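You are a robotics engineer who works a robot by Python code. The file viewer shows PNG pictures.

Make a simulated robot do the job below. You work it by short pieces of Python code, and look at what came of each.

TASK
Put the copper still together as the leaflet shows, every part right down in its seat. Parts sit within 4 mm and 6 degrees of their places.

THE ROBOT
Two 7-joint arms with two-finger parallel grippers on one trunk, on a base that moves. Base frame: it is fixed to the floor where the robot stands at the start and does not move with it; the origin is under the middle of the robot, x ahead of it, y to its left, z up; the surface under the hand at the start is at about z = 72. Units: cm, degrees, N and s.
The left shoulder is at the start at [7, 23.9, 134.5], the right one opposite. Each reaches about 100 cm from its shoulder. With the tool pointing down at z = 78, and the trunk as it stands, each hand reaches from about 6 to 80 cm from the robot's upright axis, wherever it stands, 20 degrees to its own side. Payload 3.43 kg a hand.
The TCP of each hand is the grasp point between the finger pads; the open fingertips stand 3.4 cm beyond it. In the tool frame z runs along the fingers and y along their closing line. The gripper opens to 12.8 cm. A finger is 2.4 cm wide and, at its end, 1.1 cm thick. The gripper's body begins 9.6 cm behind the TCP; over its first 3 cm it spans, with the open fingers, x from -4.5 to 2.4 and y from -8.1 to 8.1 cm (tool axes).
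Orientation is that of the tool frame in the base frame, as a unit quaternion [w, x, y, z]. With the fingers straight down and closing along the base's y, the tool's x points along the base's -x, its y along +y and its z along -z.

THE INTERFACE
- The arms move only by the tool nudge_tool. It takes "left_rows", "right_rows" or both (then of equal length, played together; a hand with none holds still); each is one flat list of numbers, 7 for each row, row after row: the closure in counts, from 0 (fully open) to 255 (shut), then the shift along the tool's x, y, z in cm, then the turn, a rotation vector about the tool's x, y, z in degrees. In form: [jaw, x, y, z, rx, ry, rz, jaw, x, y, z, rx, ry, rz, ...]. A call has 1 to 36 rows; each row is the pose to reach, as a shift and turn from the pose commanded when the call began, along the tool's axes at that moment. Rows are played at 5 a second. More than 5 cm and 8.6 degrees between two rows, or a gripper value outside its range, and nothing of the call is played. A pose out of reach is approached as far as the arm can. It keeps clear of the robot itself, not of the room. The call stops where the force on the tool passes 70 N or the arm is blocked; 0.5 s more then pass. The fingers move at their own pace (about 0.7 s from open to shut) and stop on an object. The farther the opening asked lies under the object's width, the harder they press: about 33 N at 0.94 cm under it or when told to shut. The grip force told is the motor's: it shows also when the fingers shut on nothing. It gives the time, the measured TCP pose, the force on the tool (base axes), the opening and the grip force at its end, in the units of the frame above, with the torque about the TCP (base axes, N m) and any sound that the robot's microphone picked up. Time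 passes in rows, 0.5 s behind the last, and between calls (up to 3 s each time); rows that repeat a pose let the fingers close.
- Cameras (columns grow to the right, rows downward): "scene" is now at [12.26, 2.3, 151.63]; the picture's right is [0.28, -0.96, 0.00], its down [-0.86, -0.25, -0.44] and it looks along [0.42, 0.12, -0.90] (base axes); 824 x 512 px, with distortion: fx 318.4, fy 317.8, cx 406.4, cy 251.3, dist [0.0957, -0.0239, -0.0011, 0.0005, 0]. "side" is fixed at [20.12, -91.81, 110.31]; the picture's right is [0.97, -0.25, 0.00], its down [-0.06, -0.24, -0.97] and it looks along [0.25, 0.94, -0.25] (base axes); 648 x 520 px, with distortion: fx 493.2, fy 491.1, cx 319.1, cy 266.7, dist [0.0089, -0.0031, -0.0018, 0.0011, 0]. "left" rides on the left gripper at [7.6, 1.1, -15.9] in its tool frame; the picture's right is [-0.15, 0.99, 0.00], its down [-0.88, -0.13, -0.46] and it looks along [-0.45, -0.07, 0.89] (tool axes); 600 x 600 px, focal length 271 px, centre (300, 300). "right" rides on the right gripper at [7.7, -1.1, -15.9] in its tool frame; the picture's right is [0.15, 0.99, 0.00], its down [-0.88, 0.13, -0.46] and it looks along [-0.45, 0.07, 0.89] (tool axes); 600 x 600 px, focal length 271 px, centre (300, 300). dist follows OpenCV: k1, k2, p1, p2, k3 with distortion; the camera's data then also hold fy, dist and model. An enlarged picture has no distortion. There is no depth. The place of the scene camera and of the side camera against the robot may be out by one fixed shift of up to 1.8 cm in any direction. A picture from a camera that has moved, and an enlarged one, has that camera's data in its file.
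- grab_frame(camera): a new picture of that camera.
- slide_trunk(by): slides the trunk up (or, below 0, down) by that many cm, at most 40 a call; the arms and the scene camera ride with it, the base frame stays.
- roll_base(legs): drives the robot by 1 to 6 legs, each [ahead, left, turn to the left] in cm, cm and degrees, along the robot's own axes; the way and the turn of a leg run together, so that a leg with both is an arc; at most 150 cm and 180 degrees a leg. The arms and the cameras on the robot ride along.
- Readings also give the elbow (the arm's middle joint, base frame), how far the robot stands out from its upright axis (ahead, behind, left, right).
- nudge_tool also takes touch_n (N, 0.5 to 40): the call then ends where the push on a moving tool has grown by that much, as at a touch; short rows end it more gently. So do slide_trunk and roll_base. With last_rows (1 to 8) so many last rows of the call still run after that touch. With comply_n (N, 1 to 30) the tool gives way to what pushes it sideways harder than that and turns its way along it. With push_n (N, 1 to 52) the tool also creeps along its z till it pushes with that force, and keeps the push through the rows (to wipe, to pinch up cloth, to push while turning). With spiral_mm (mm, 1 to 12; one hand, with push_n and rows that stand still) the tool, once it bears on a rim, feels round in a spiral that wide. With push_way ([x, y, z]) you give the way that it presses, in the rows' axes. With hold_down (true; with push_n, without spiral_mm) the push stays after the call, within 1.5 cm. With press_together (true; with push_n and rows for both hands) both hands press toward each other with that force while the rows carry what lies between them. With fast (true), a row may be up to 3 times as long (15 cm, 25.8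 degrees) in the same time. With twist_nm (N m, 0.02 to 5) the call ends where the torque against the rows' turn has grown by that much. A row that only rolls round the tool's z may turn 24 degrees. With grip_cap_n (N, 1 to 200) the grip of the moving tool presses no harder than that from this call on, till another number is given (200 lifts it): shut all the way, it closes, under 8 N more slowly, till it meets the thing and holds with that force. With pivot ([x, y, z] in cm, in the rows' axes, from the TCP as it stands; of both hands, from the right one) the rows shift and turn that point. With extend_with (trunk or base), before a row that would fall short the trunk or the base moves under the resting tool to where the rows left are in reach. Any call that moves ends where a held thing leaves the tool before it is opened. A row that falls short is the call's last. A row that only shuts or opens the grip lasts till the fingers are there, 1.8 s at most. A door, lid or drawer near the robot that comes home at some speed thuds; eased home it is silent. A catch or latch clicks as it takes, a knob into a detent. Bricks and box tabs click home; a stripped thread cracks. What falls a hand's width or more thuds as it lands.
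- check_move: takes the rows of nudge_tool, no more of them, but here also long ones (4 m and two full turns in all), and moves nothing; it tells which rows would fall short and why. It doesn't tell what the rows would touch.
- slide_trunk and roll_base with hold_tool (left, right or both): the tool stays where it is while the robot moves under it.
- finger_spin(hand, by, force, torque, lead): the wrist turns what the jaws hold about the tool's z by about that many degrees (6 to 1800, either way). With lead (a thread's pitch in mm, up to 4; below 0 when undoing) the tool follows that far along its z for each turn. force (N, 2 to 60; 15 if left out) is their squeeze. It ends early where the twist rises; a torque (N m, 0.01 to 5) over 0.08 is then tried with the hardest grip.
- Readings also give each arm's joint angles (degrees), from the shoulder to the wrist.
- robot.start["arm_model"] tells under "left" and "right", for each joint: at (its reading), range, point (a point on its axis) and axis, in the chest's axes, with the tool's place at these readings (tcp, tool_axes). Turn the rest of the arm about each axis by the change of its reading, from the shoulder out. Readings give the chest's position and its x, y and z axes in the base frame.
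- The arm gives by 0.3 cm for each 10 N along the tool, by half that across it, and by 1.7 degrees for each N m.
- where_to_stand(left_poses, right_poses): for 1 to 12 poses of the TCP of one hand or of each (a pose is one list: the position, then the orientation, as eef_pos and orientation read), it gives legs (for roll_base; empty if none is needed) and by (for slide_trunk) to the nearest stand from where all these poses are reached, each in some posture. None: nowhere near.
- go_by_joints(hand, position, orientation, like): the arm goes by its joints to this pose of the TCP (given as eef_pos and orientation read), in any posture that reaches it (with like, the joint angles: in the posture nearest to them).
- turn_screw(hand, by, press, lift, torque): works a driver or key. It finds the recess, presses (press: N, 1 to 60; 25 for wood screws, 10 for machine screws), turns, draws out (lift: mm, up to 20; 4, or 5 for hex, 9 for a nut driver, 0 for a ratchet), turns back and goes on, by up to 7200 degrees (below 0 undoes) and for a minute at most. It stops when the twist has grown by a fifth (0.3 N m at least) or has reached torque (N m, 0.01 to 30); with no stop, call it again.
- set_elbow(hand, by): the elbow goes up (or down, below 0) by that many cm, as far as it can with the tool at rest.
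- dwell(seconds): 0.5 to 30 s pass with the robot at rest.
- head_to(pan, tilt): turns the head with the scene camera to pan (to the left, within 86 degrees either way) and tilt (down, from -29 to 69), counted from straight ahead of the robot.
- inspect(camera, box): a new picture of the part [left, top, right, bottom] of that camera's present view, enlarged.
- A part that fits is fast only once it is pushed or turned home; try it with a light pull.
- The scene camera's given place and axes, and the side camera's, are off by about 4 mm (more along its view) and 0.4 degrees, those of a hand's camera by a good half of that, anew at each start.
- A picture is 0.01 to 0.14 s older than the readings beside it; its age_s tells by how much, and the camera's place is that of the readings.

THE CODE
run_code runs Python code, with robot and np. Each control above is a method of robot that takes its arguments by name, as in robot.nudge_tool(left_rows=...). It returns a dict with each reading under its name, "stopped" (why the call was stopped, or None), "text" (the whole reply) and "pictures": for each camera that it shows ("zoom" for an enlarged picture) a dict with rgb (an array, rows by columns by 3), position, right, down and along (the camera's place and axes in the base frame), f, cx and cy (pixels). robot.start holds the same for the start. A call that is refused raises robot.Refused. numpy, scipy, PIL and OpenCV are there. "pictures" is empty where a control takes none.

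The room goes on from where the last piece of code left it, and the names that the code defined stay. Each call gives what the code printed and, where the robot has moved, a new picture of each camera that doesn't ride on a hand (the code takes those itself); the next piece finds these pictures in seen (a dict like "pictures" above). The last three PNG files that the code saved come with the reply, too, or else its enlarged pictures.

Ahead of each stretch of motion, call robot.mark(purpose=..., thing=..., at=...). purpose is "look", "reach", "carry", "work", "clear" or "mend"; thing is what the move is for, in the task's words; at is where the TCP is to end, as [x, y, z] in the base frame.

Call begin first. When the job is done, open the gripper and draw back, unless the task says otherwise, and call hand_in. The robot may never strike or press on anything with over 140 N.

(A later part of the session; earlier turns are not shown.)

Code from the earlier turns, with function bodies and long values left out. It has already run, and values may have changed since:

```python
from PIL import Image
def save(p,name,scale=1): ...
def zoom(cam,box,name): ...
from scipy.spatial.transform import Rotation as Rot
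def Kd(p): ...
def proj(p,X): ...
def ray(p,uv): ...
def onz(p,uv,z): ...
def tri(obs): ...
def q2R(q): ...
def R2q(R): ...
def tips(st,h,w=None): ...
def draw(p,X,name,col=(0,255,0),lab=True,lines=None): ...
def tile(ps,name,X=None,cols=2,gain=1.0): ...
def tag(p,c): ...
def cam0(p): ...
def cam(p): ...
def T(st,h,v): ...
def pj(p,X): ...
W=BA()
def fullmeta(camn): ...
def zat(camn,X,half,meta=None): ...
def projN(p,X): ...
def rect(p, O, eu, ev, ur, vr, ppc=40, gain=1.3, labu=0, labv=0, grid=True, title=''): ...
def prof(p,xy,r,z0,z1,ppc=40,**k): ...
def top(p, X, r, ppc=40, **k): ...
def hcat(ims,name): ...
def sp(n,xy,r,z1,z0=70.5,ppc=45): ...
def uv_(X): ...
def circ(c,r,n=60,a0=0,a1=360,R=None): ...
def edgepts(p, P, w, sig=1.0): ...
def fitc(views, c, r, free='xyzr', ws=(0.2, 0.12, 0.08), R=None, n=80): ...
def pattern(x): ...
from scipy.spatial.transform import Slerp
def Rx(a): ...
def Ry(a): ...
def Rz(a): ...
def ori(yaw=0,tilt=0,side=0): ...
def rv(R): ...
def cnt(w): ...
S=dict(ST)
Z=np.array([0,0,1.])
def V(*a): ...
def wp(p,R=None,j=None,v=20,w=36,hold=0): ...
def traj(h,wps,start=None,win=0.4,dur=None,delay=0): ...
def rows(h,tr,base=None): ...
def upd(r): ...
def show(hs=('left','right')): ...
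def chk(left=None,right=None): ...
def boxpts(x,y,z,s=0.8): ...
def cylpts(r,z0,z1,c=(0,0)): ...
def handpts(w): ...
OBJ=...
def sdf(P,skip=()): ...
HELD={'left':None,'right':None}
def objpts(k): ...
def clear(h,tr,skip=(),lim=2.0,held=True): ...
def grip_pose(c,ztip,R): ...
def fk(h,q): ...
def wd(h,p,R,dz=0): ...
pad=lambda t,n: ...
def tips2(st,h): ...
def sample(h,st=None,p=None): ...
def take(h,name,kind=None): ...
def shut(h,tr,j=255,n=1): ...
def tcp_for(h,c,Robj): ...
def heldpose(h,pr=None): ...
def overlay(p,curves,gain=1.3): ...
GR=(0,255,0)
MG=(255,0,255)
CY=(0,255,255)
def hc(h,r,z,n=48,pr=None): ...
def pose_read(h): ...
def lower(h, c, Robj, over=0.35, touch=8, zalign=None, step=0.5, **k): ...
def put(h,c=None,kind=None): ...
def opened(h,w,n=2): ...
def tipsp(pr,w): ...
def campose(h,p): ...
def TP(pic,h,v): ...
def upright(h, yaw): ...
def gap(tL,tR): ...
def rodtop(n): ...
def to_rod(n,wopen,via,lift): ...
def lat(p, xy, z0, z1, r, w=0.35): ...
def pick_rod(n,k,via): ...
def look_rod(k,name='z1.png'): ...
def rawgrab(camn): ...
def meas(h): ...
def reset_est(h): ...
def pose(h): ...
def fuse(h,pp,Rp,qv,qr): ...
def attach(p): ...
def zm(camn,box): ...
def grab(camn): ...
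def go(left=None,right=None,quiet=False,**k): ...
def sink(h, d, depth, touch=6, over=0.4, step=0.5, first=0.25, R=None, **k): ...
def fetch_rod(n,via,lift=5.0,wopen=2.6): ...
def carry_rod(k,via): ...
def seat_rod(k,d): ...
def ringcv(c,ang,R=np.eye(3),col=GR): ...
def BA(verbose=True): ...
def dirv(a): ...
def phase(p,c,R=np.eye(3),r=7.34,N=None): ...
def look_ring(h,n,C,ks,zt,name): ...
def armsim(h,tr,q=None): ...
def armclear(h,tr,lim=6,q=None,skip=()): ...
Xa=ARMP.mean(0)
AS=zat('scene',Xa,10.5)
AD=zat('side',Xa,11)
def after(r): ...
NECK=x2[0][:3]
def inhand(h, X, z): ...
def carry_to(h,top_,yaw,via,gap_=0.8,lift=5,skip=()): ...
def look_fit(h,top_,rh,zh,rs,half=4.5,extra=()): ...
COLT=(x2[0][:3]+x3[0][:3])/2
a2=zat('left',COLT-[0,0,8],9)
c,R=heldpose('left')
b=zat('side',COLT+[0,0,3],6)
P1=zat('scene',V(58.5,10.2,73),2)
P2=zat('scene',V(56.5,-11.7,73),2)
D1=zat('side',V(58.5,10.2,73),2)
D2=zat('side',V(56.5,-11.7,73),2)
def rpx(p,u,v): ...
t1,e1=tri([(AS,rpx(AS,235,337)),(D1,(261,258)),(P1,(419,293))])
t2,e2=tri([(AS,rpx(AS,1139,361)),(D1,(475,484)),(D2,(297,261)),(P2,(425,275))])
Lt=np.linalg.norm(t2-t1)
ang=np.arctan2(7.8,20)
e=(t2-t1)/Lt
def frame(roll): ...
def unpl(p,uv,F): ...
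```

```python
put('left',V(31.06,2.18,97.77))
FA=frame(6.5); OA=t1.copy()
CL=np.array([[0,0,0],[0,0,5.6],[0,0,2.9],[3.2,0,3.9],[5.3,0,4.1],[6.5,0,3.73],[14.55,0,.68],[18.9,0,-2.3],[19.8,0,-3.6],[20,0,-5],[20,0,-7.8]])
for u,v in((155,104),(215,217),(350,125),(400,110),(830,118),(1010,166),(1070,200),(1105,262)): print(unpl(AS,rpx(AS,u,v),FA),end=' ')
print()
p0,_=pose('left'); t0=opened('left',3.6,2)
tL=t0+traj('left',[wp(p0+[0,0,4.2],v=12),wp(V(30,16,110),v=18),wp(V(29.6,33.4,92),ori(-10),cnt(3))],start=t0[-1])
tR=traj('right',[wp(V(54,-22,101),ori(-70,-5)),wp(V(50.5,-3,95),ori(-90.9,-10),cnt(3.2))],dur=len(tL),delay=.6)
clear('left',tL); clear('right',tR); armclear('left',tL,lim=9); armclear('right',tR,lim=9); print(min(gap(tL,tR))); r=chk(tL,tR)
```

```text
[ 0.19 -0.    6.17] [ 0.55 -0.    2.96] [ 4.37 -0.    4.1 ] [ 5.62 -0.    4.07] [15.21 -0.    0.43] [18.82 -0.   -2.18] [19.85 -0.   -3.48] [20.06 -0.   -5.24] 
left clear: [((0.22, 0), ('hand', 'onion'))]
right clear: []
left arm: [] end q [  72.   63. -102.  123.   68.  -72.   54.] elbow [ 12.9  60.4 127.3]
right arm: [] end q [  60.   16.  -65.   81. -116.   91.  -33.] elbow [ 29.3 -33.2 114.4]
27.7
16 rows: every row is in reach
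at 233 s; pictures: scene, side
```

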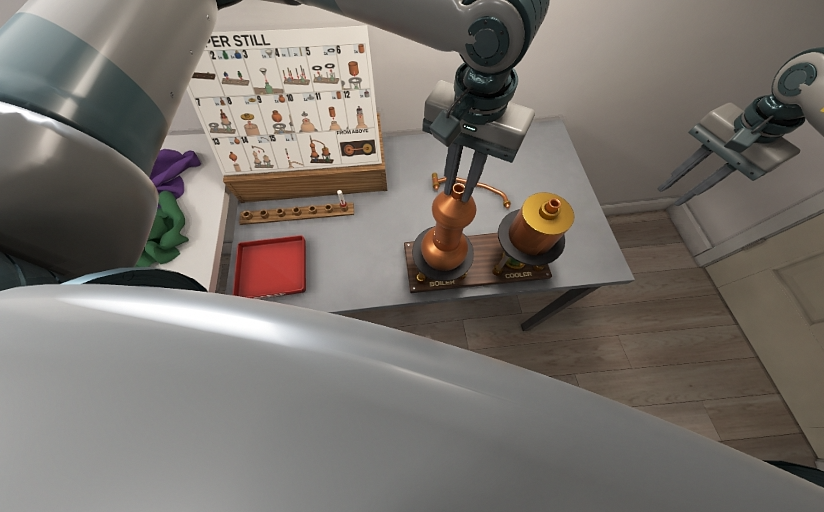

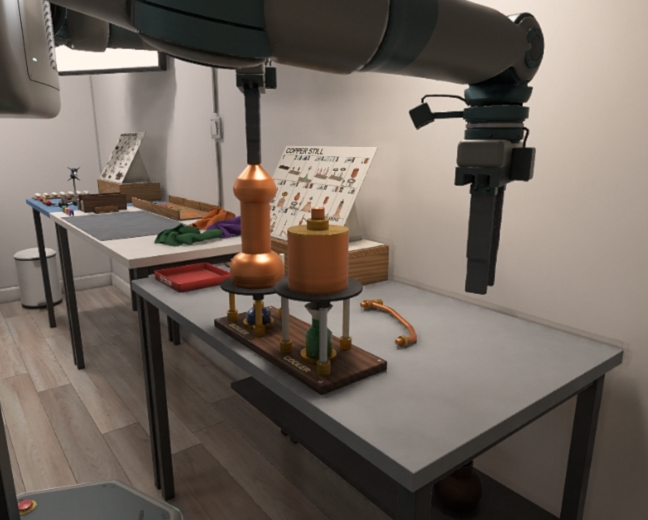

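```python
CL=np.array([[0,0,0],[0,0,5.7],[0,0,2.75],[4.37,0,4.1],[5.62,0,4.07],[15.21,0,.43],[18.82,0,-2.18],[19.85,0,-3.48],[20,0,-5.2],[20,0,-7.8]])
CLD=np.vstack([np.linspace(a_,b_,max(2,int(np.linalg.norm(b_-a_)/.4))) for a_,b_ in zip(CL[:-1],CL[1:])])
ARMPTS=np.vstack([CLD+d for d in np.vstack([np.eye(3)[:2],-np.eye(3)[:2]])*.62]+[CLD[3:-3]+[0,0,.62],CLD[3:-3]-[0,0,.62]]+[circ(V(0,0,z),1.08,10) for z in(1.2,1.7)]+[circ(V(20,0,z),1.08,10) for z in(-6.6,-6.1)]+[circ(V(0,0,5.7),.85,8)])
ARMP=OA+CLD@FA.T
G=V(12,0,4.07+(12-5.62)*(0.43-4.07)/(15.21-5.62)); Gw=OA+FA@G; dpipe=FA@(CL[5]-CL[4]); yawp=np.degrees(np.arctan2(dpipe[1],dpipe[0])); print(Gw,yawp)
RR=ori(yawp,-8); gR=grip_pose(Gw,72.3,RR)
ONT=V(31.06,2.18,107.6); STUB=V(38.8,-16.05,99.8)
def seatframe():
    ax=STUB-ONT; ax[2]=0; ax/=np.linalg.norm(ax); return np.c_[ax,np.cross(Z,ax),Z]
FS=seatframe(); OS=ONT-[0,0,1.2]
Hh=dict(name='arm',kind='arm',R=RR.T@FA,p=RR.T@(OA-gR),w=1.2,pts=ARMPTS)
HELD['right']=Hh; pS,RS=tcp_for('right',OS,FS); HELD['right']=None; print(pS,RS.round(2),'wrist',pS-23.6*RS[:,2],np.linalg.norm(rv(RS@RR.T)))
def swing(g,Rg,BK):
    pE=pS+[BK,0,7.0]; wE=pE-23.6*RS[:,2]; sl=Slerp([0,1],Rot.from_matrix(np.array([Rg,RS]))); w0=g+[0,0,9]-23.6*Rg[:,2]; o=[wp(g+[0,0,3],v=8),wp(g+[0,0,9],v=15)]
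    for f in(.25,.5,.75,1):
        R=sl(f).as_matrix(); w=w0+(wE-w0)*f+V(0,0,6*np.sin(np.pi*f)); o.append(wp(w+23.6*R[:,2],R,w=34))
    return o
FW=12; BK=22
tA=traj('right',[wp(gR+[0,-.5,5],RR),wp(gR,v=8)],start=(tR[-1][0]+[FW,0,0],tR[-1][1],tR[-1][2])); tB=traj('right',swing(gR,RR,BK),start=tA[-1])
qe=armsim('right',tR)[-1][0]; S0=S['chest position']; S['chest position']=list(V(*S0)+[FW,0,0])
clear('right',tA); HELD['right']=Hh; clear('right',tB,lim=6); sim=armclear('right',tA+tB,lim=9,q=qe); print([round(wd('right',p,R)) for p,R,j in tA+tB]); print(np.array([np.r_[q,P[3]] for q,P in sim[::4]]).round(0))
S['chest position']=list(V(*S0)+[FW-BK,0,0]); tC=[(tB[-1][0]-[BK,0,z],RS,255) for z in(0,2,4,6,7)]; clear('right',tC,lim=5); armclear('right',tC,lim=9,q=sim[-1][0]); print([round(wd('right',p,R)) for p,R,j in tC])
S['chest position']=S0; HELD['right']=None
sh=lambda t,d:[(p-[d,0,0],R,j) for p,R,j in t]
chk(right=tR+sh(tA+tB,FW)+sh(tC,FW-BK));
```

```text
[61.36 -1.34 72.74] -90.45350336314077
[ 33.17 -10.26 107.59] [[-0.48  0.03  0.88]
 [ 0.81 -0.37  0.45]
 [ 0.34  0.93  0.15]] wrist [ 12.44 -20.97 104.09] 95.71718486352933
right clear: [((0.13, 7), ('hand', 'table')), ((0.8, 6), ('hand', 'arm'))]
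right clear: [((1.05, 0), ('held', 'table')), ((1.16, 0), ('hand', 'table'))]
right arm: [((3.1, 8), ('fore', 'coil')), ((3.3, 8), ('fore', 'lid')), ((3.5, 8), ('fore', 'can')), ((5.9, 8), ('upper', 'lid')), ((6.1, 8), ('upper', 'can')), ((6.1, 8), ('upper', 'coil'))] end q [   1.    9.  -14.  132. -157.   32.  -78.] elbow [  8.2 -30.6  92. ]
[63, 64, 65, 66, 67, 68, 69, 70, 70, 70, 69, 68, 67, 65, 63, 60, 58, 55, 53, 51, 49, 46, 45, 43, 41, 40, 39, 38, 38]
[[  59.   16.  -65.   80. -117.   90.  -33.   41.  -33.  114.]
 [  52.   12.  -70.   68. -123.   79.  -39.   38.  -30.  109.]
 [  50.    9.  -71.   59. -125.   73.  -43.   38.  -28.  107.]
 [  53.   12.  -70.   69. -123.   80.  -38.   39.  -30.  109.]
 [  52.   22.  -68.   93. -135.   75.  -28.   37.  -37.  110.]
 [  47.   30.  -64.  113. -158.   65.  -19.   33.  -43.  109.]
 [  10.    4.  -15.  126. -163.   57.  -74.   15.  -26.   93.]
 [   1.    9.  -14.  132. -157.   32.  -78.    8.  -31.   92.]]
right clear: [((-0.6, 3), ('held', 'coil')), ((-0.47, 3), ('held', 'onion')), ((0.54, 3), ('held', 'lid')), ((2.47, 3), ('held', 'can'))]
right arm: [] end q [  -3.   13.  -17.  123. -155.   18.  -81.] elbow [-16.9 -32.9  92.2]
[38, 39, 41, 42, 43]
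50 rows: right hand would fall short: row 28, 29, 30 (row 28: joint 5 at its end (1 is at the shoulder); short by 1.9 cm and 6.0 degrees; another posture of the arm reaches the last pose; with extend_with the robot looks for a place from which the rows are in reach)
at 233 s; pictures: scene, side
```

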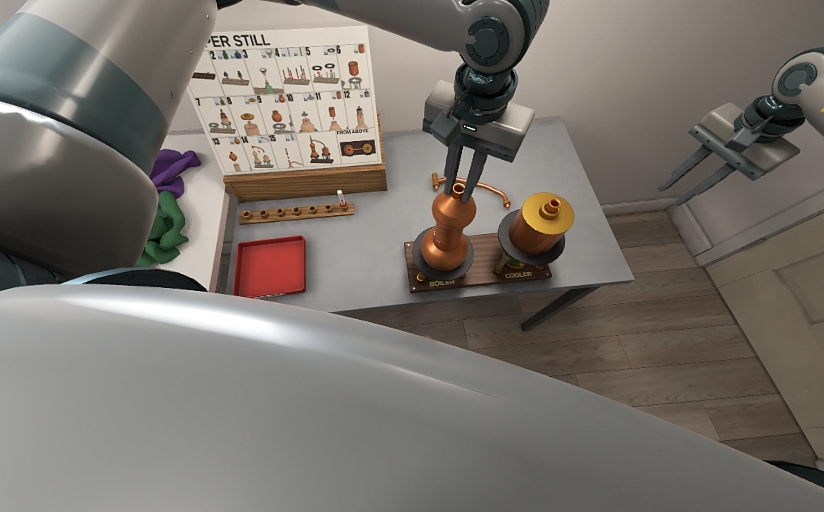

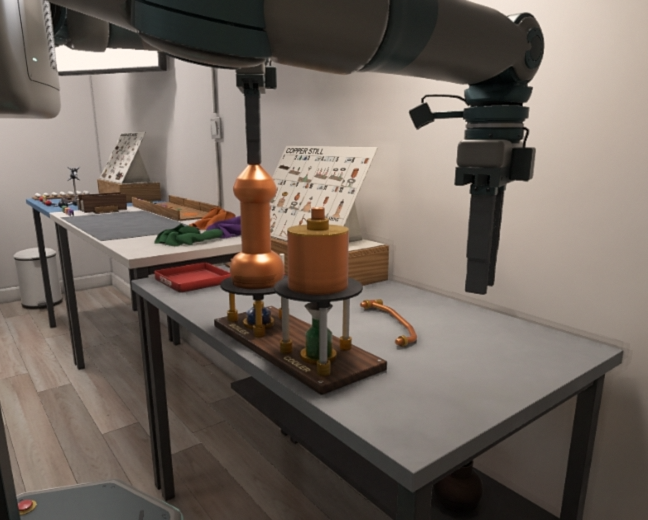

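```python
def swing(g,Rg,D,yo=0,up=7.0,bump=6):
    pE=pS+V(D[0],D[1],up); wE=pE-23.6*RS[:,2]; sl=Slerp([0,1],Rot.from_matrix(np.array([Rg,RS]))); w0=g+[0,0,9]-23.6*Rg[:,2]; o=[wp(g+[0,0,3],v=8),wp(g+[0,0,9],v=15)]
    for f in(.2,.4,.6,.8,1):
        R=Rz(yo*np.sin(np.pi*f**1.5))@sl(f).as_matrix(); w=w0+(wE-w0)*f+V(0,0,bump*np.sin(np.pi*f)); o.append(wp(w+23.6*R[:,2],R,w=34))
    return o
sh=lambda t,d:[(p-V(d[0],d[1],0),R,j) for p,R,j in t]
def trial(FW,SY,BK,yo,bump=6):
    t1_=traj('right',[wp(V(54,-24,101),ori(-70,-5)),wp(V(62-FW,-2-SY,95),RR,cnt(3.2))])
    tA=traj('right',[wp(gR+[0,-.5,5],RR),wp(gR,v=8)],start=(t1_[-1][0]+[FW,SY,0],RR,t1_[-1][2])); tB=traj('right',swing(gR,RR,(BK,0),yo,bump=bump),start=tA[-1]); tC=[(tB[-1][0]-[BK,0,z],RS,255) for z in(3.5,7)]
    seq=sh(tA,(FW,SY))[3::4]; seq=t1_[3::4]+seq+sh(tB,(FW,SY))+sh(tC,(FW-BK,SY))
    r=robot.check_move(right_rows=rows('right',seq[:36] if len(seq)<=36 else seq[len(seq)-36:]))
    qe=armsim('right',t1_)[-1][0]; S['chest position']=list(V(*S0)+[FW,SY,0]); print(FW,SY,BK,yo,bump,len(seq),r['text'][:130]); sim=armclear('right',tA+tB,lim=6,q=qe); print('   q5 min',min(q[4] for q,P in sim).round(0)); S['chest position']=S0
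for SY,yo in((0,20),(0,35),(8,0),(8,20),(14,0),(14,20)): trial(11,SY,22,yo)
```

```text
11 0 22 20 6 29 every row is in reach
right arm: [((2.8, 8), ('fore', 'coil')), ((3.3, 8), ('fore', 'lid')), ((3.6, 8), ('fore', 'can')), ((5.8, 8), ('upper', 'coil')), ((5.9, 8), ('upper', 'lid'))] end q [   4.   14.  -17.  130. -164.   30.  -69.] elbow [  8.9 -33.4  92.7]
   q5 min -164.0
11 0 22 35 6 31 every row is in reach
right arm: [((2.8, 8), ('fore', 'coil')), ((3.3, 8), ('fore', 'lid')), ((3.6, 8), ('fore', 'can')), ((5.8, 8), ('upper', 'coil')), ((5.9, 8), ('upper', 'lid'))] end q [   3.   13.  -17.  130. -163.   30.  -69.] elbow [  8.9 -33.4  92.7]
   q5 min -164.0
11 8 22 0 6 26 every row is in reach
right arm: [((1.8, 8), ('fore', 'coil')), ((2.7, 8), ('fore', 'lid')), ((3.2, 8), ('fore', 'can')), ((4.8, 8), ('upper', 'coil')), ((5.3, 8), ('upper', 'lid')), ((5.5, 8), ('upper', 'can'))] end q [   3.   29.  -15.  130. -164.   22.  -55.] elbow [  8.1 -36.4  96.6]
   q5 min -164.0
11 8 22 20 6 28 every row is in reach
right arm: [((1.8, 8), ('fore', 'coil')), ((2.7, 8), ('fore', 'lid')), ((3.2, 8), ('fore', 'can')), ((4.8, 8), ('upper', 'coil')), ((5.3, 8), ('upper', 'lid')), ((5.5, 8), ('upper', 'can'))] end q [   2.   29.  -15.  130. -163.   22.  -55.] elbow [  8.  -36.4  96.6]
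   q5 min -163.0
11 14 22 0 6 26 every row is in reach
right arm: [((1.2, 8), ('fore', 'coil')), ((2.4, 8), ('fore', 'lid')), ((3.1, 8), ('fore', 'can')), ((4.2, 8), ('upper', 'coil')), ((5.1, 8), ('upper', 'lid')), ((5.4, 8), ('upper', 'can'))] end q [   0.   39.  -12.  128. -164.   15.  -46.] elbow [  6.5 -37.  100.7]
   q5 min -164.0
11 14 22 20 6 28 every row is in reach
right arm: [((1.2, 8), ('fore', 'coil')), ((2.4, 8), ('fore', 'lid')), ((3.1, 8), ('fore', 'can')), ((4.2, 8), ('upper', 'coil')), ((5.1, 8), ('upper', 'lid')), ((5.4, 8), ('upper', 'can'))] end q [   0.   39.  -12.  128. -164.   15.  -46.] elbow [  6.5 -37.  100.7]
   q5 min -164.0
at 233 s; pictures: scene, side
```

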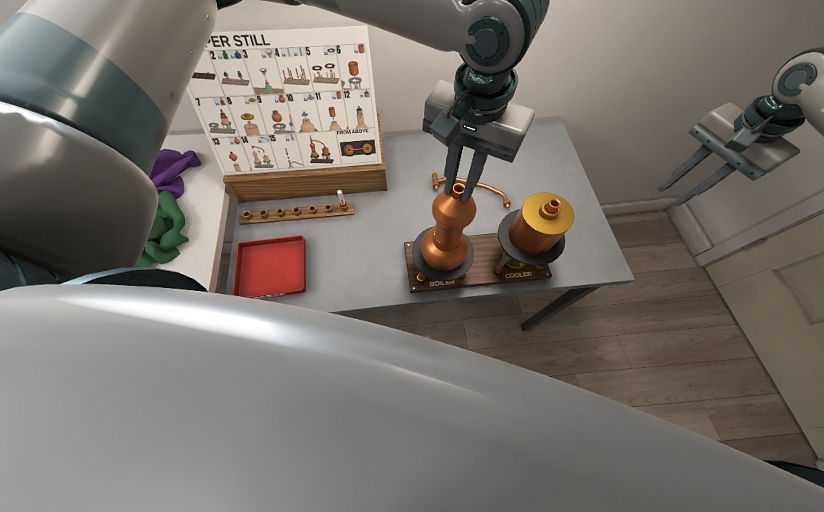

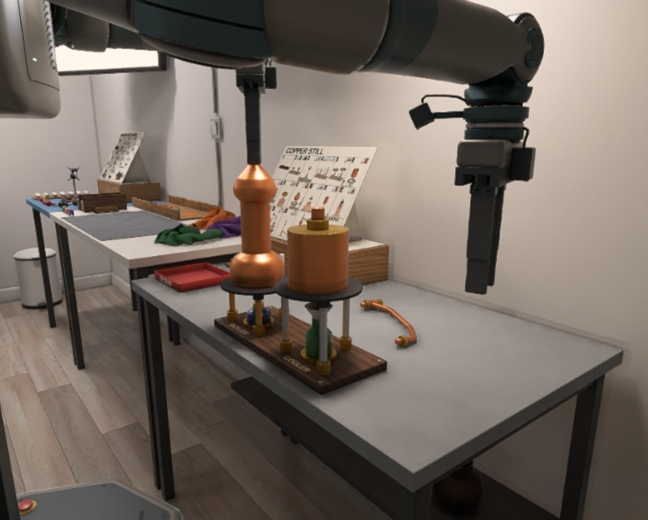

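```python
for FW,SY,BK in((15,0,25),(15,-5,25),(17,0,27)): trial(FW,SY,BK,22,9)
```

```text
15 0 25 22 9 29 every row is in reach
right arm: [((3.5, 8), ('fore', 'lid')), ((3.7, 8), ('fore', 'can')), ((4.4, 8), ('fore', 'coil'))] end q [   2.   13.  -17.  132. -164.   30.  -69.] elbow [ 12.  -33.3  92.6]
   q5 min -164.0
15 -5 25 22 9 29 right hand would fall short: row 17, 18, 19, 20, 21, 22, 23, 24, 25, 26, 27, 28, 29 (row 17: the arm would meet the other arm; sho
right arm: [((3.9, 8), ('fore', 'lid')), ((4.2, 8), ('fore', 'can')), ((5.0, 8), ('fore', 'coil'))] end q [   1.    3.  -18.  130. -163.   33.  -80.] elbow [ 11.4 -30.2  91.6]
   q5 min -164.0
17 0 27 22 9 29 every row is in reach
right arm: [((3.8, 8), ('fore', 'lid')), ((4.0, 8), ('fore', 'can')), ((5.3, 8), ('fore', 'coil'))] end q [   2.   13.  -16.  132. -163.   30.  -71.] elbow [ 13.8 -32.9  92.5]
   q5 min -163.0
at 233 s; pictures: scene, side
```

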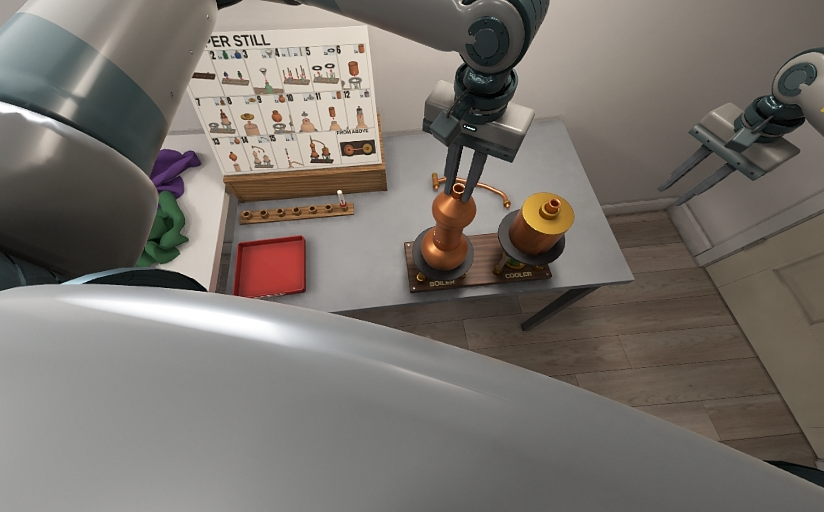

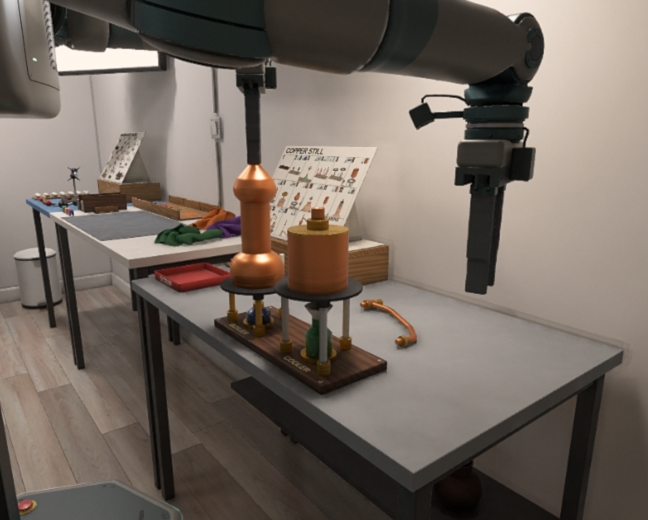

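```python
FW=14
p0,_=pose('left'); t0=opened('left',3.6,2)
tL=t0+traj('left',[wp(p0+[0,0,4.2],v=12),wp(V(29,16,109),v=18),wp(V(41.4-FW,33.2,91),ori(-10),cnt(3))],start=t0[-1])
tR=traj('right',[wp(V(53,-24,101),ori(-70,-5)),wp(V(64-FW,-4,94),RR,cnt(3.2))],dur=len(tL),delay=.6)
clear('left',tL); clear('right',tR,lim=5); armclear('left',tL,lim=9); armclear('right',tR,lim=9); print(min(gap(tL,tR))); r=chk(tL,tR); assert 'short' not in r['text']
robot.mark(purpose='reach',thing='pipe arm (right hand) and thermometer (left hand)',at=list(gR)); go(tL,tR)
vs=[zat('side',ONT,2),zat('scene',ONT,2)]; x=fitc(vs,ONT,1.08,'xyz',ws=(.15,.1,.06)); print('onion top',x,lat(vs[0],ONT[:2],106.1,107.2,1.08)[:3]); hcat([prof(vs[0],ONT[:2],2,105,109,90),top(vs[1],x[0][:3],2,90)],'z1.png'); ONT=x[0][:3]
robot.mark(purpose='reach',thing='pipe arm and thermometer',at=list(gR))
after(robot.roll_base(legs=[[FW,0,0]]))
```

```text
left clear: [((0.22, 0), ('hand', 'onion'))]
right clear: [((4.82, 13), ('hand', 'lid')), ((4.88, 13), ('hand', 'can'))]
left arm: [] end q [  71.   64. -103.  126.   65.  -71.   56.] elbow [ 12.2  60.8 127. ]
right arm: [] end q [  59.   17.  -66.   81. -117.   92.  -33.] elbow [ 29.  -33.6 114.1]
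28.7
17 rows: every row is in reach
left 17 rows; read-cmd [ 0.    0.04 -0.12]
right 17 rows; read-cmd [-0.14 -0.07  0.1 ]
left p [27.4  33.23 90.9 ] z [0.001, 0.0, -1.0] w 2.94 grip 0.0 F [-0.3, 0.6, -0.8] M [-0.02, 0.01, 0.03] q [70.4, 63.9, -102.5, 126.2, 63.8, -71.6, 57.5] elb [12.02, 61.15, 126.65]
right p [49.87 -4.07 94.09] z [-0.004, 0.14, -0.99] w 3.1 grip 0.1 F [-0.6, -0.4, 0.2] M [0.0, -0.01, -0.02] q [59.4, 17.4, -65.9, 82.4, -116.6, 91.7, -32.8] elb [28.78, -33.92, 114.61]
t 237.7 stopped None chest [-14.51, 0.13, 134.62] base [-15.11, 0.11, 0.1] []
onion top (array([ 31.19,   2.25, 107.53,   1.08]), 0.56, 130) (np.float64(0.01), 1.08, np.float64(1.696))
left p [41.52 33.37 90.95] z [0.002, 0.0, -1.0] w 2.94 grip 0.1 F [0.7, 0.0, 1.2] M [0.01, -0.03, 0.0] q [70.4, 63.9, -102.5, 126.3, 63.8, -71.6, 57.6] elb [26.32, 61.01, 126.81]
right p [64.11 -3.93 94.2 ] z [0.001, 0.138, -0.99] w 3.1 grip 0.1 F [0.6, 0.2, -0.3] M [-0.01, 0.0, -0.04] q [59.4, 17.4, -66.0, 82.6, -116.8, 91.6, -32.6] elb [42.91, -33.79, 114.54]
t 240.0 stopped None chest [-0.23, 0.16, 134.6] base [-0.64, 0.13, 0.2] []
at 240 s; pictures: scene, side, z1.png
```

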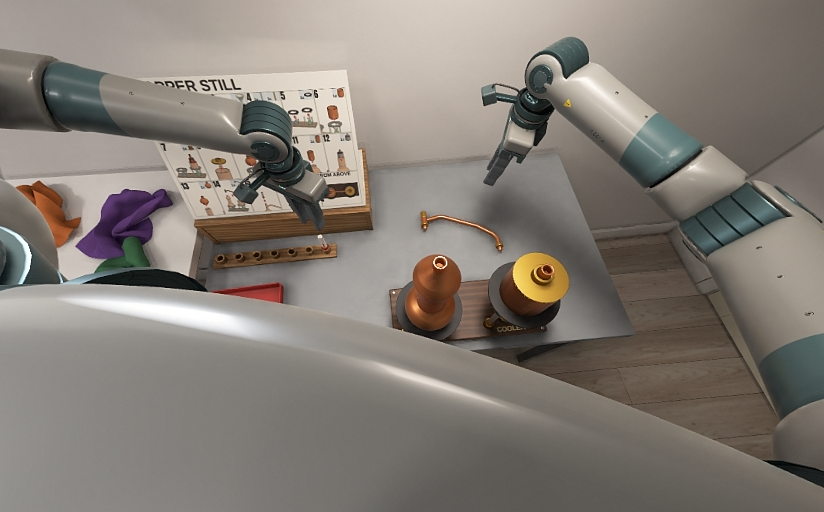

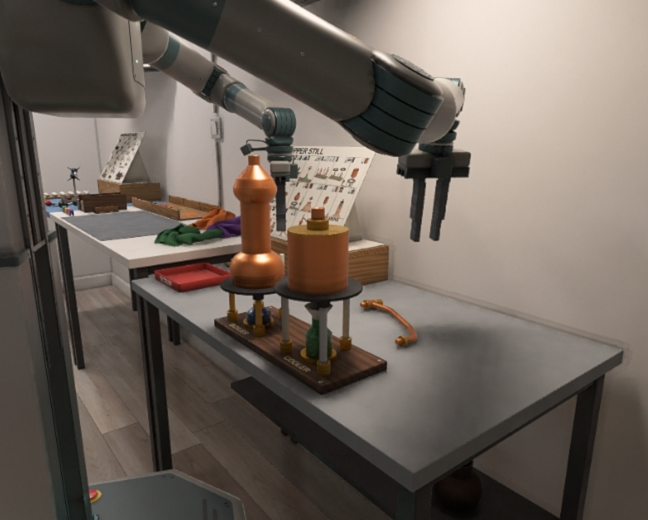

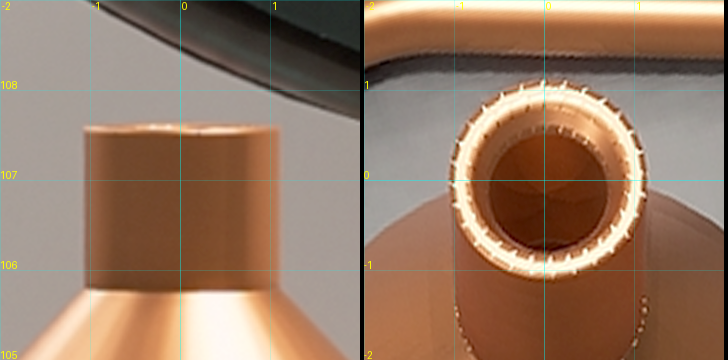

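```python
for nm,X,r_ in(('onion',V(31.08,2.2,107.58),1.08),('stub',V(38.8,-16.05,99.8),1.06)):
    s_=zat('scene',X,2); b=zat('side',X,2); print(nm,'scene',fitc([s_],X,r_,'xy',ws=(.15,.1,.06)),'side',lat(b,X[:2],X[2]-1.4,X[2]-.4,r_)[:3])
AH=zat('right',Gw,12.5); AS3=zat('scene',Xa,10.5); AD3=zat('side',Xa,10)
def armcv(O,F):
    W_=lambda P:O+np.atleast_2d(P)@F.T
    return [(W_(CLD[::2]),GR)]+[(W_(circ(V(x,0,z),r_,20)),CY) for x,z,r_ in((0,0,.5),(0,1.2,1.08),(0,5.7,.85),(20,-7.8,.5),(20,-6.6,1.08))]
cv=armcv(OA,FA); overlay(AH,cv).resize((1100,1100),Image.LANCZOS).save('z1.png'); overlay(AD3,cv).resize((1296,1040),Image.LANCZOS).save('z2.png')
X=V(*W['thermo'][:2],80.93); a=zat('left',X,2.5); print(fitc([a],X,.55,'xy',ws=(.2,.1,.06)),X); hcat([top(a,X,2,100),prof(zat('side',X-[0,0,3],5),X[:2],2,72,82,45)],'z3.png')
```

```text
onion scene (array([ 31.17,   2.26, 107.58,   1.08]), 0.52, 54) side (np.float64(0.0), 1.08, np.float64(1.696))
stub scene (array([ 38.84, -15.98,  99.8 ,   1.06]), 0.36, 80) side (np.float64(-0.03), 1.09, np.float64(3.957))
(array([41.63, 33.53, 80.93,  0.55]), 1.42, 64) [41.62 33.44 80.93]
at 240 s; pictures: z1.png, z2.png, z3.png
```

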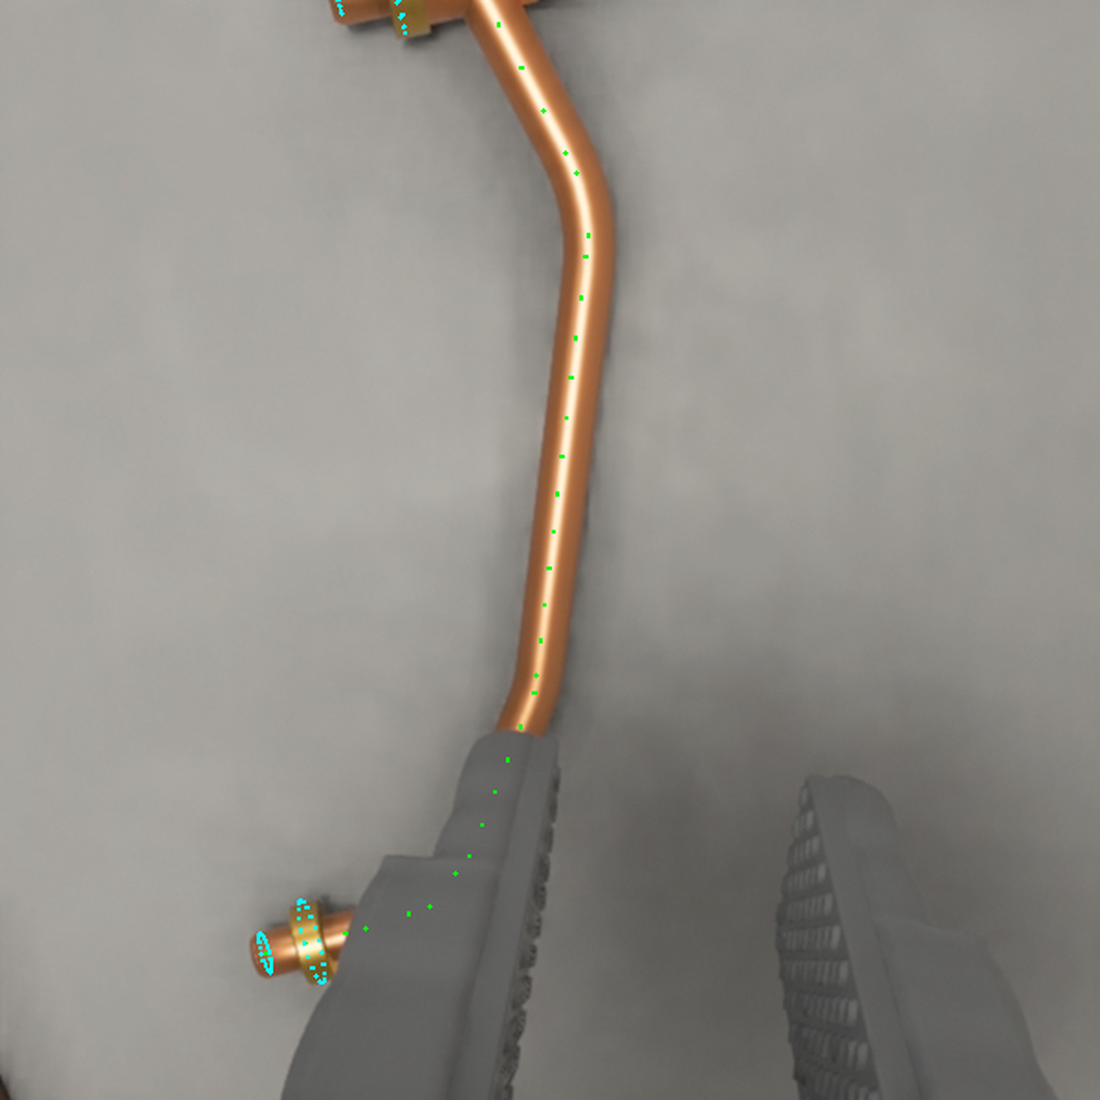

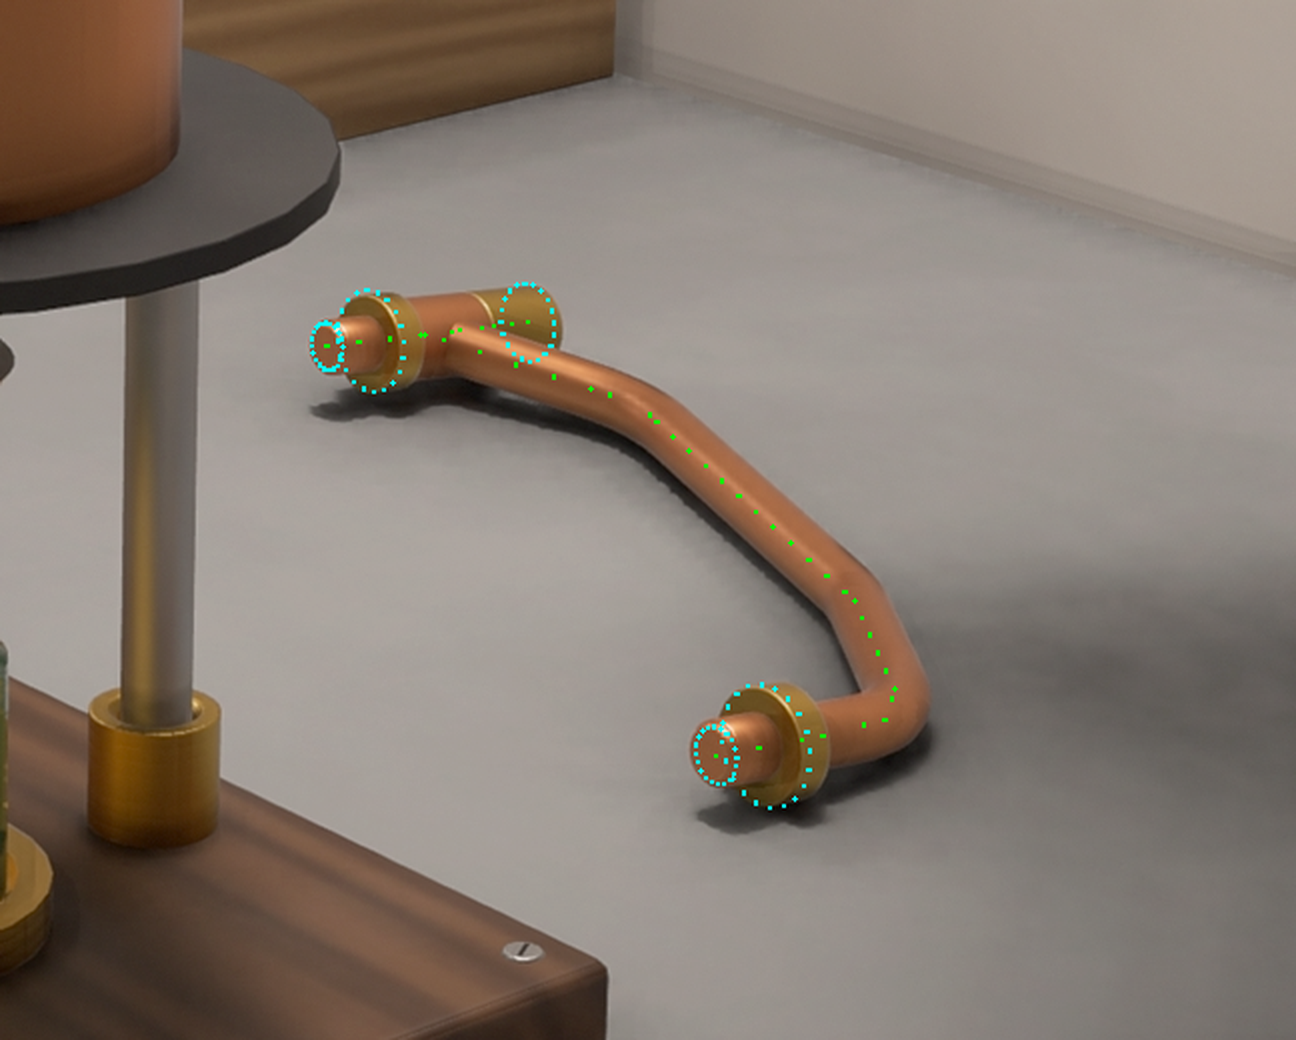

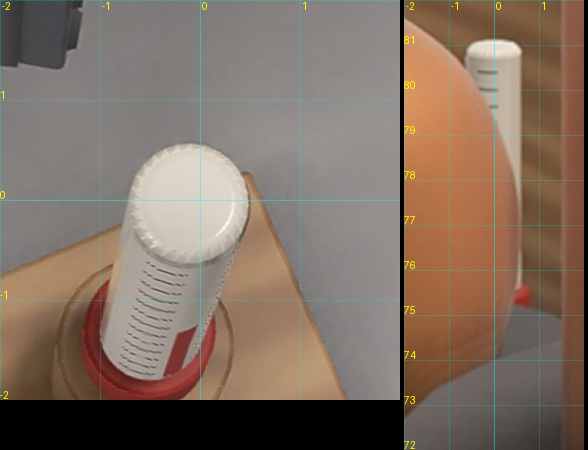

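```python
ONT=V(31.10,2.24,107.58); STUB=V(38.80,-16.02,99.8); FS=seatframe(); OS=ONT-[0,0,1.2]
OBJ['thermo'][1][:2]=(41.6,33.52); gL=grip_pose(OBJ['thermo'][1],78.1,ori(-10)); gR=grip_pose(Gw,72.33,RR)
tR=traj('right',[wp(gR+[0.3,-.5,6],RR,v=16),wp(gR+[0,0,2],v=11),wp(gR,j=cnt(2.8),v=6,hold=.2)]); tL=traj('left',[wp(gL+[0,0,3.5],ori(-10),v=10),wp(gL,j=cnt(2.6),v=7,hold=.2)],dur=len(tR))
clear('left',tL); clear('right',tR); sim=armclear('right',tR,lim=6); armclear('left',tL)
P=sim[-1][1]; print('fore via P4',{k:round(v,1) for k,v in sdf(np.vstack([np.linspace(P[3],P[4],8),np.linspace(P[4],P[5],12)])).items() if v<12},P[3:6])
r=chk(shut('left',tL),shut('right',tR)); assert 'short' not in r['text']
robot.mark(purpose='reach',thing='pipe arm and thermometer',at=list(gR)); go(shut('left',tL,n=2),shut('right',tR,n=2),grip_cap_n=22)
take('left','thermo'); HELD['left']['p'][1]=0
AD4=zat('side',Xa,10); AH4=grab('right'); cv=armcv(OA,FA)+[(tipsp(pose('right'),S['right_gripper_width']),MG)]
overlay(AD4,cv).resize((1296,1040),Image.LANCZOS).save('z2.png'); overlay(zm('right',[150,0,450,330]),cv).resize((1000,1000),Image.LANCZOS).save('z1.png')
```

```text
left clear: [((0.7, 9), ('hand', 'thermo'))]
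right clear: [((0.16, 9), ('hand', 'table')), ((0.6, 9), ('hand', 'arm'))]
right arm: [((3.5, 9), ('fore', 'lid')), ((3.7, 9), ('fore', 'can')), ((4.0, 9), ('fore', 'coil'))] end q [  48.   11.  -72.   65. -126.   74.  -39.] elbow [ 38.8 -29.1 106.9]
left arm: [] end q [  62.   59. -106.  115.   57.  -62.   57.] elbow [ 27.6  59.  122.3]
fore via P4 {'coil': np.float64(10.1), 'lid': np.float64(8.5), 'can': np.float64(8.7)} [[ 38.84 -29.12 106.9 ]
 [ 47.19 -22.67 102.96]
 [ 61.32  -5.1   99.07]]
12 rows: every row is in reach
left 13 rows; read-cmd [ 0.13 -0.04 -0.01]
right 13 rows; read-cmd [ 0.1  -0.04 -0.01]
left p [41.68 33.5  81.49] z [-0.002, -0.002, -1.0] w 1.05 grip 20.0 F [-0.4, 0.2, -0.1] M [0.0, 0.01, 0.03] q [61.9, 59.1, -105.3, 115.8, 56.6, -62.9, 57.0] elb [27.47, 59.02, 122.35]
right p [61.43 -1.84 75.69] z [0.0, 0.136, -0.991] w 1.13 grip 20.0 F [-0.3, 0.0, 0.5] M [0.01, 0.02, 0.0] q [48.1, 11.4, -71.6, 66.0, -125.8, 74.1, -39.2] elb [38.8, -29.02, 107.04]
t 243.6 stopped None chest [-0.19, 0.19, 134.64] base [-0.64, 0.13, 0.2] []
thermo in tool [0.07 0.03 8.64] w 1.05
at 244 s; pictures: scene, side, z2.png, z1.png
```

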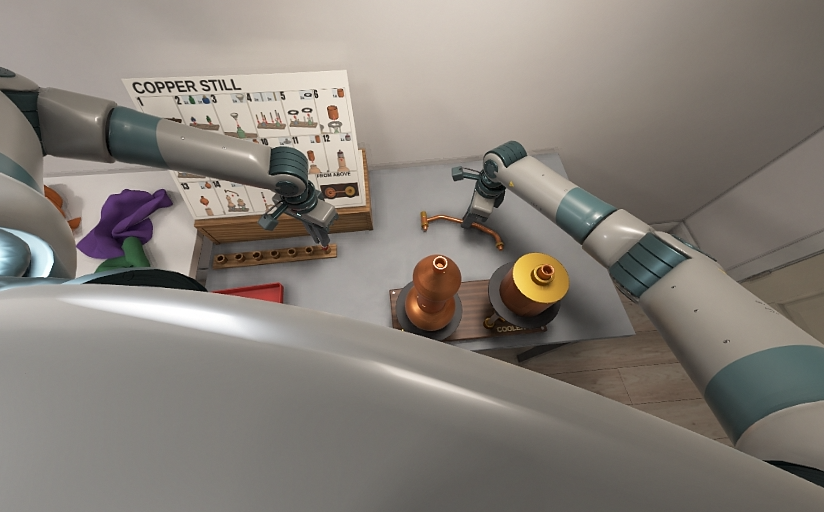

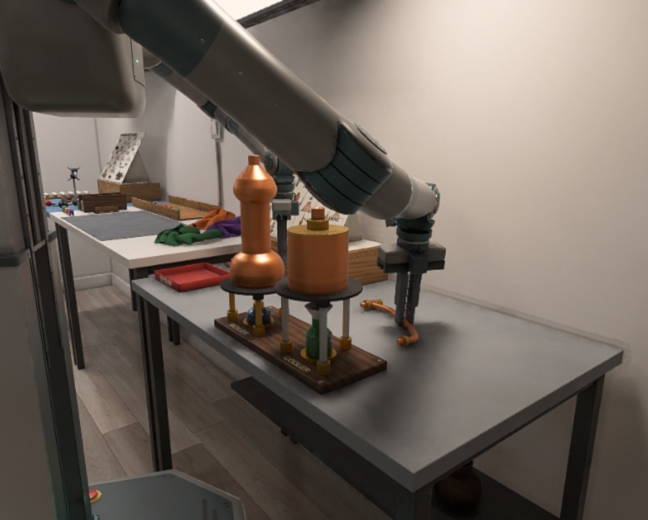

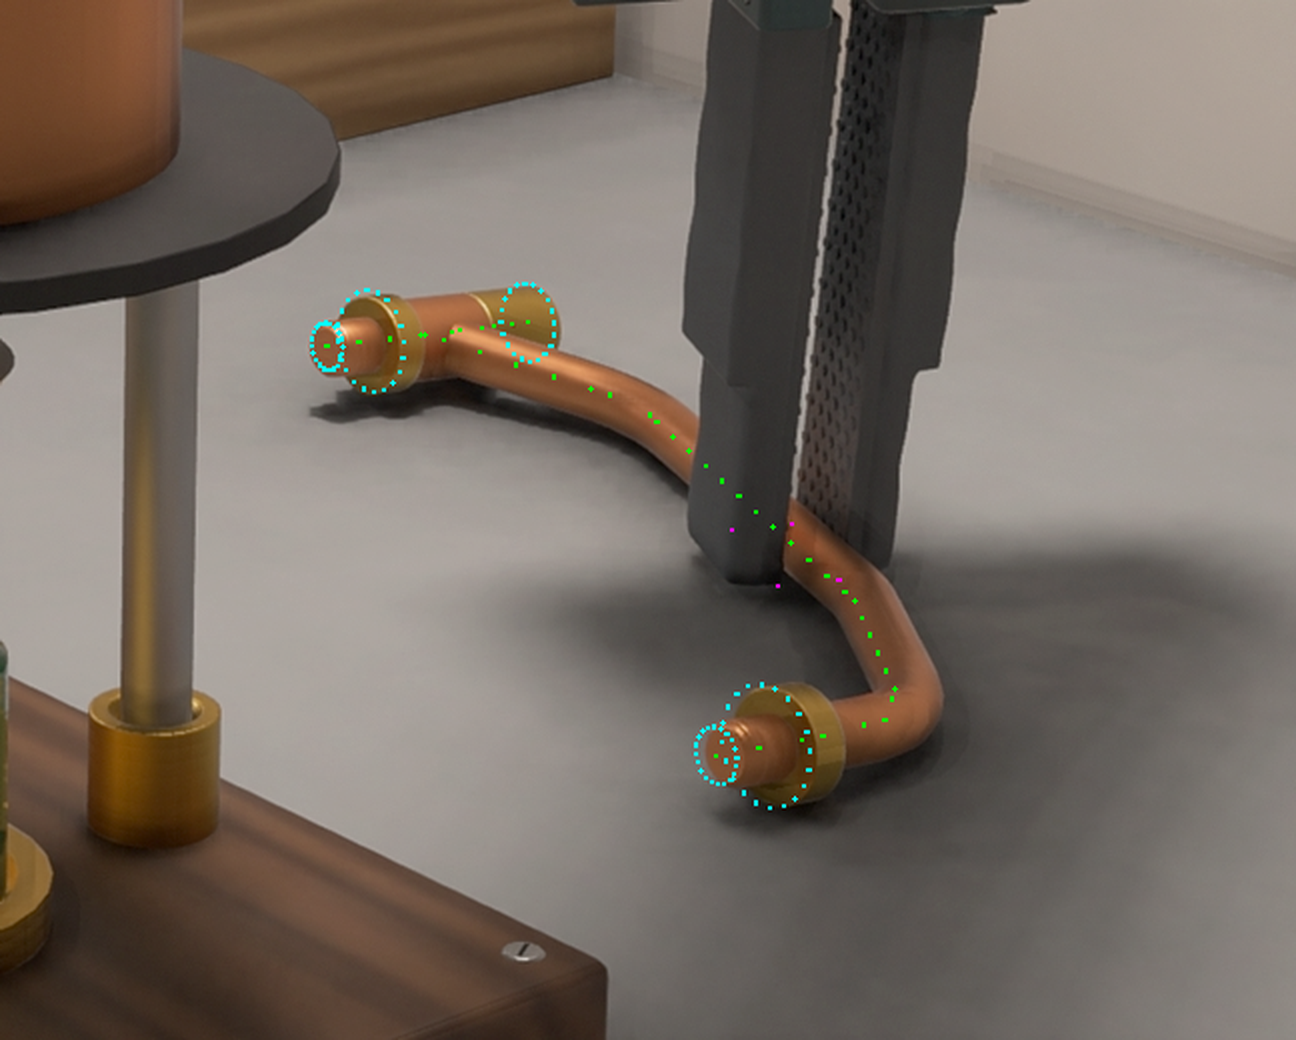

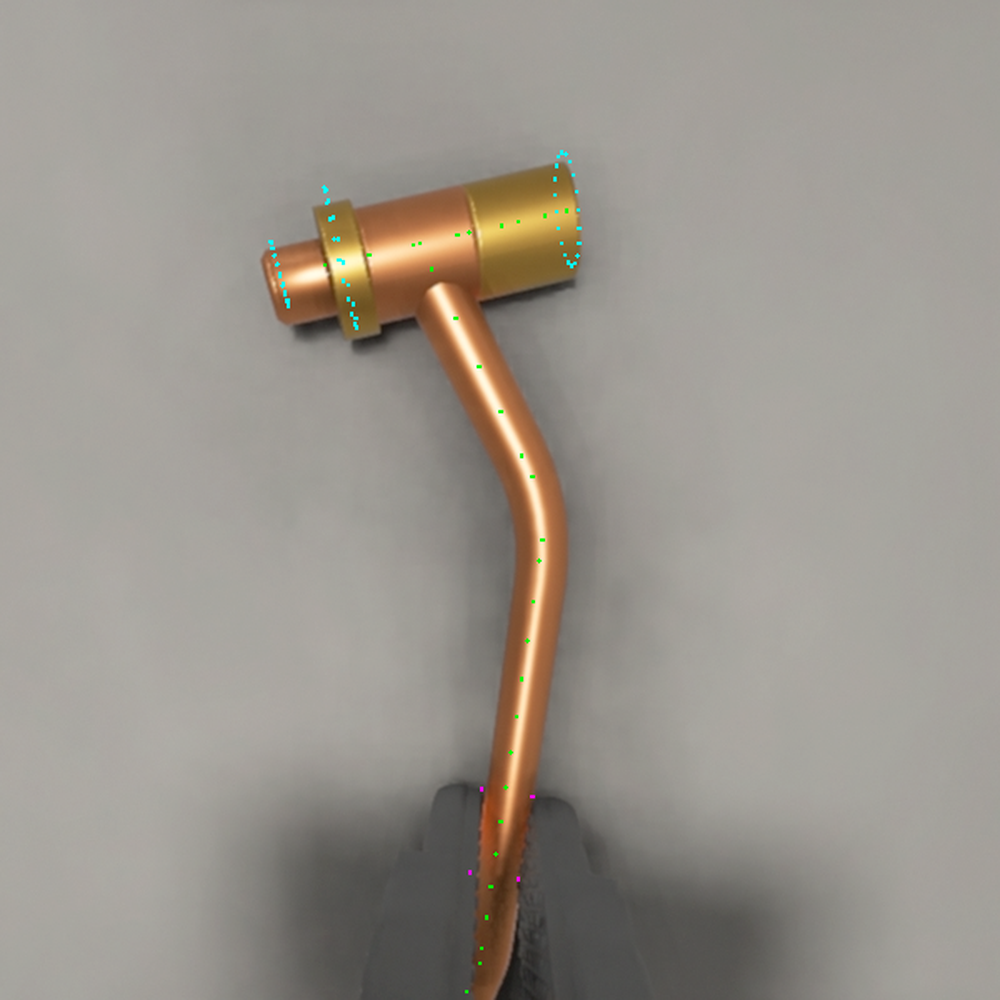

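```python
q0,Q0=pose('right')
dR=Rz(0.6); FA2=dR@FA; Gn=Gw+[0.08,0,0]; OA2=Gn-FA2@G
HELD['right']=dict(name='arm',kind='arm',R=Q0.T@FA2,p=Q0.T@(OA2-q0),w=S['right_gripper_width'],pts=ARMPTS); ARMP=None
robot.mark(purpose='carry',thing='pipe arm to the still',at=list(q0+[0,0,4]))
go(right=[(q0,Q0,255)]*2+traj('right',[wp(q0+[0,0,4],v=6)]),grip_cap_n=200)
O,F=heldpose('right'); cv=armcv(O,F)
AD4=zat('side',Xa+[0,0,4],10); AH5=zm('right',[150,0,450,330]); AS5=zat('scene',Xa+[0,0,4],10.5)
overlay(AD4,cv).resize((1296,1040),Image.LANCZOS).save('z2.png'); overlay(AH5,cv).resize((1000,1000),Image.LANCZOS).save('z1.png'); overlay(AS5,cv).resize((1648,1022),Image.LANCZOS).save('z3.png')
```

```text
right 8 rows; read-cmd [-0.06  0.14  0.02]
right p [61.4  -1.78 79.7 ] z [-0.0, 0.135, -0.991] w 1.08 grip 32.7 F [0.2, -0.8, -0.6] M [-0.06, -0.02, 0.04] q [50.1, 13.3, -71.2, 72.3, -124.6, 78.6, -35.8] elb [39.43, -30.48, 108.47]
t 245.6 stopped None chest [-0.3, 0.2, 134.74] base [-0.64, 0.13, 0.2] []
at 246 s; pictures: scene, side, z2.png, z1.png, z3.png
```

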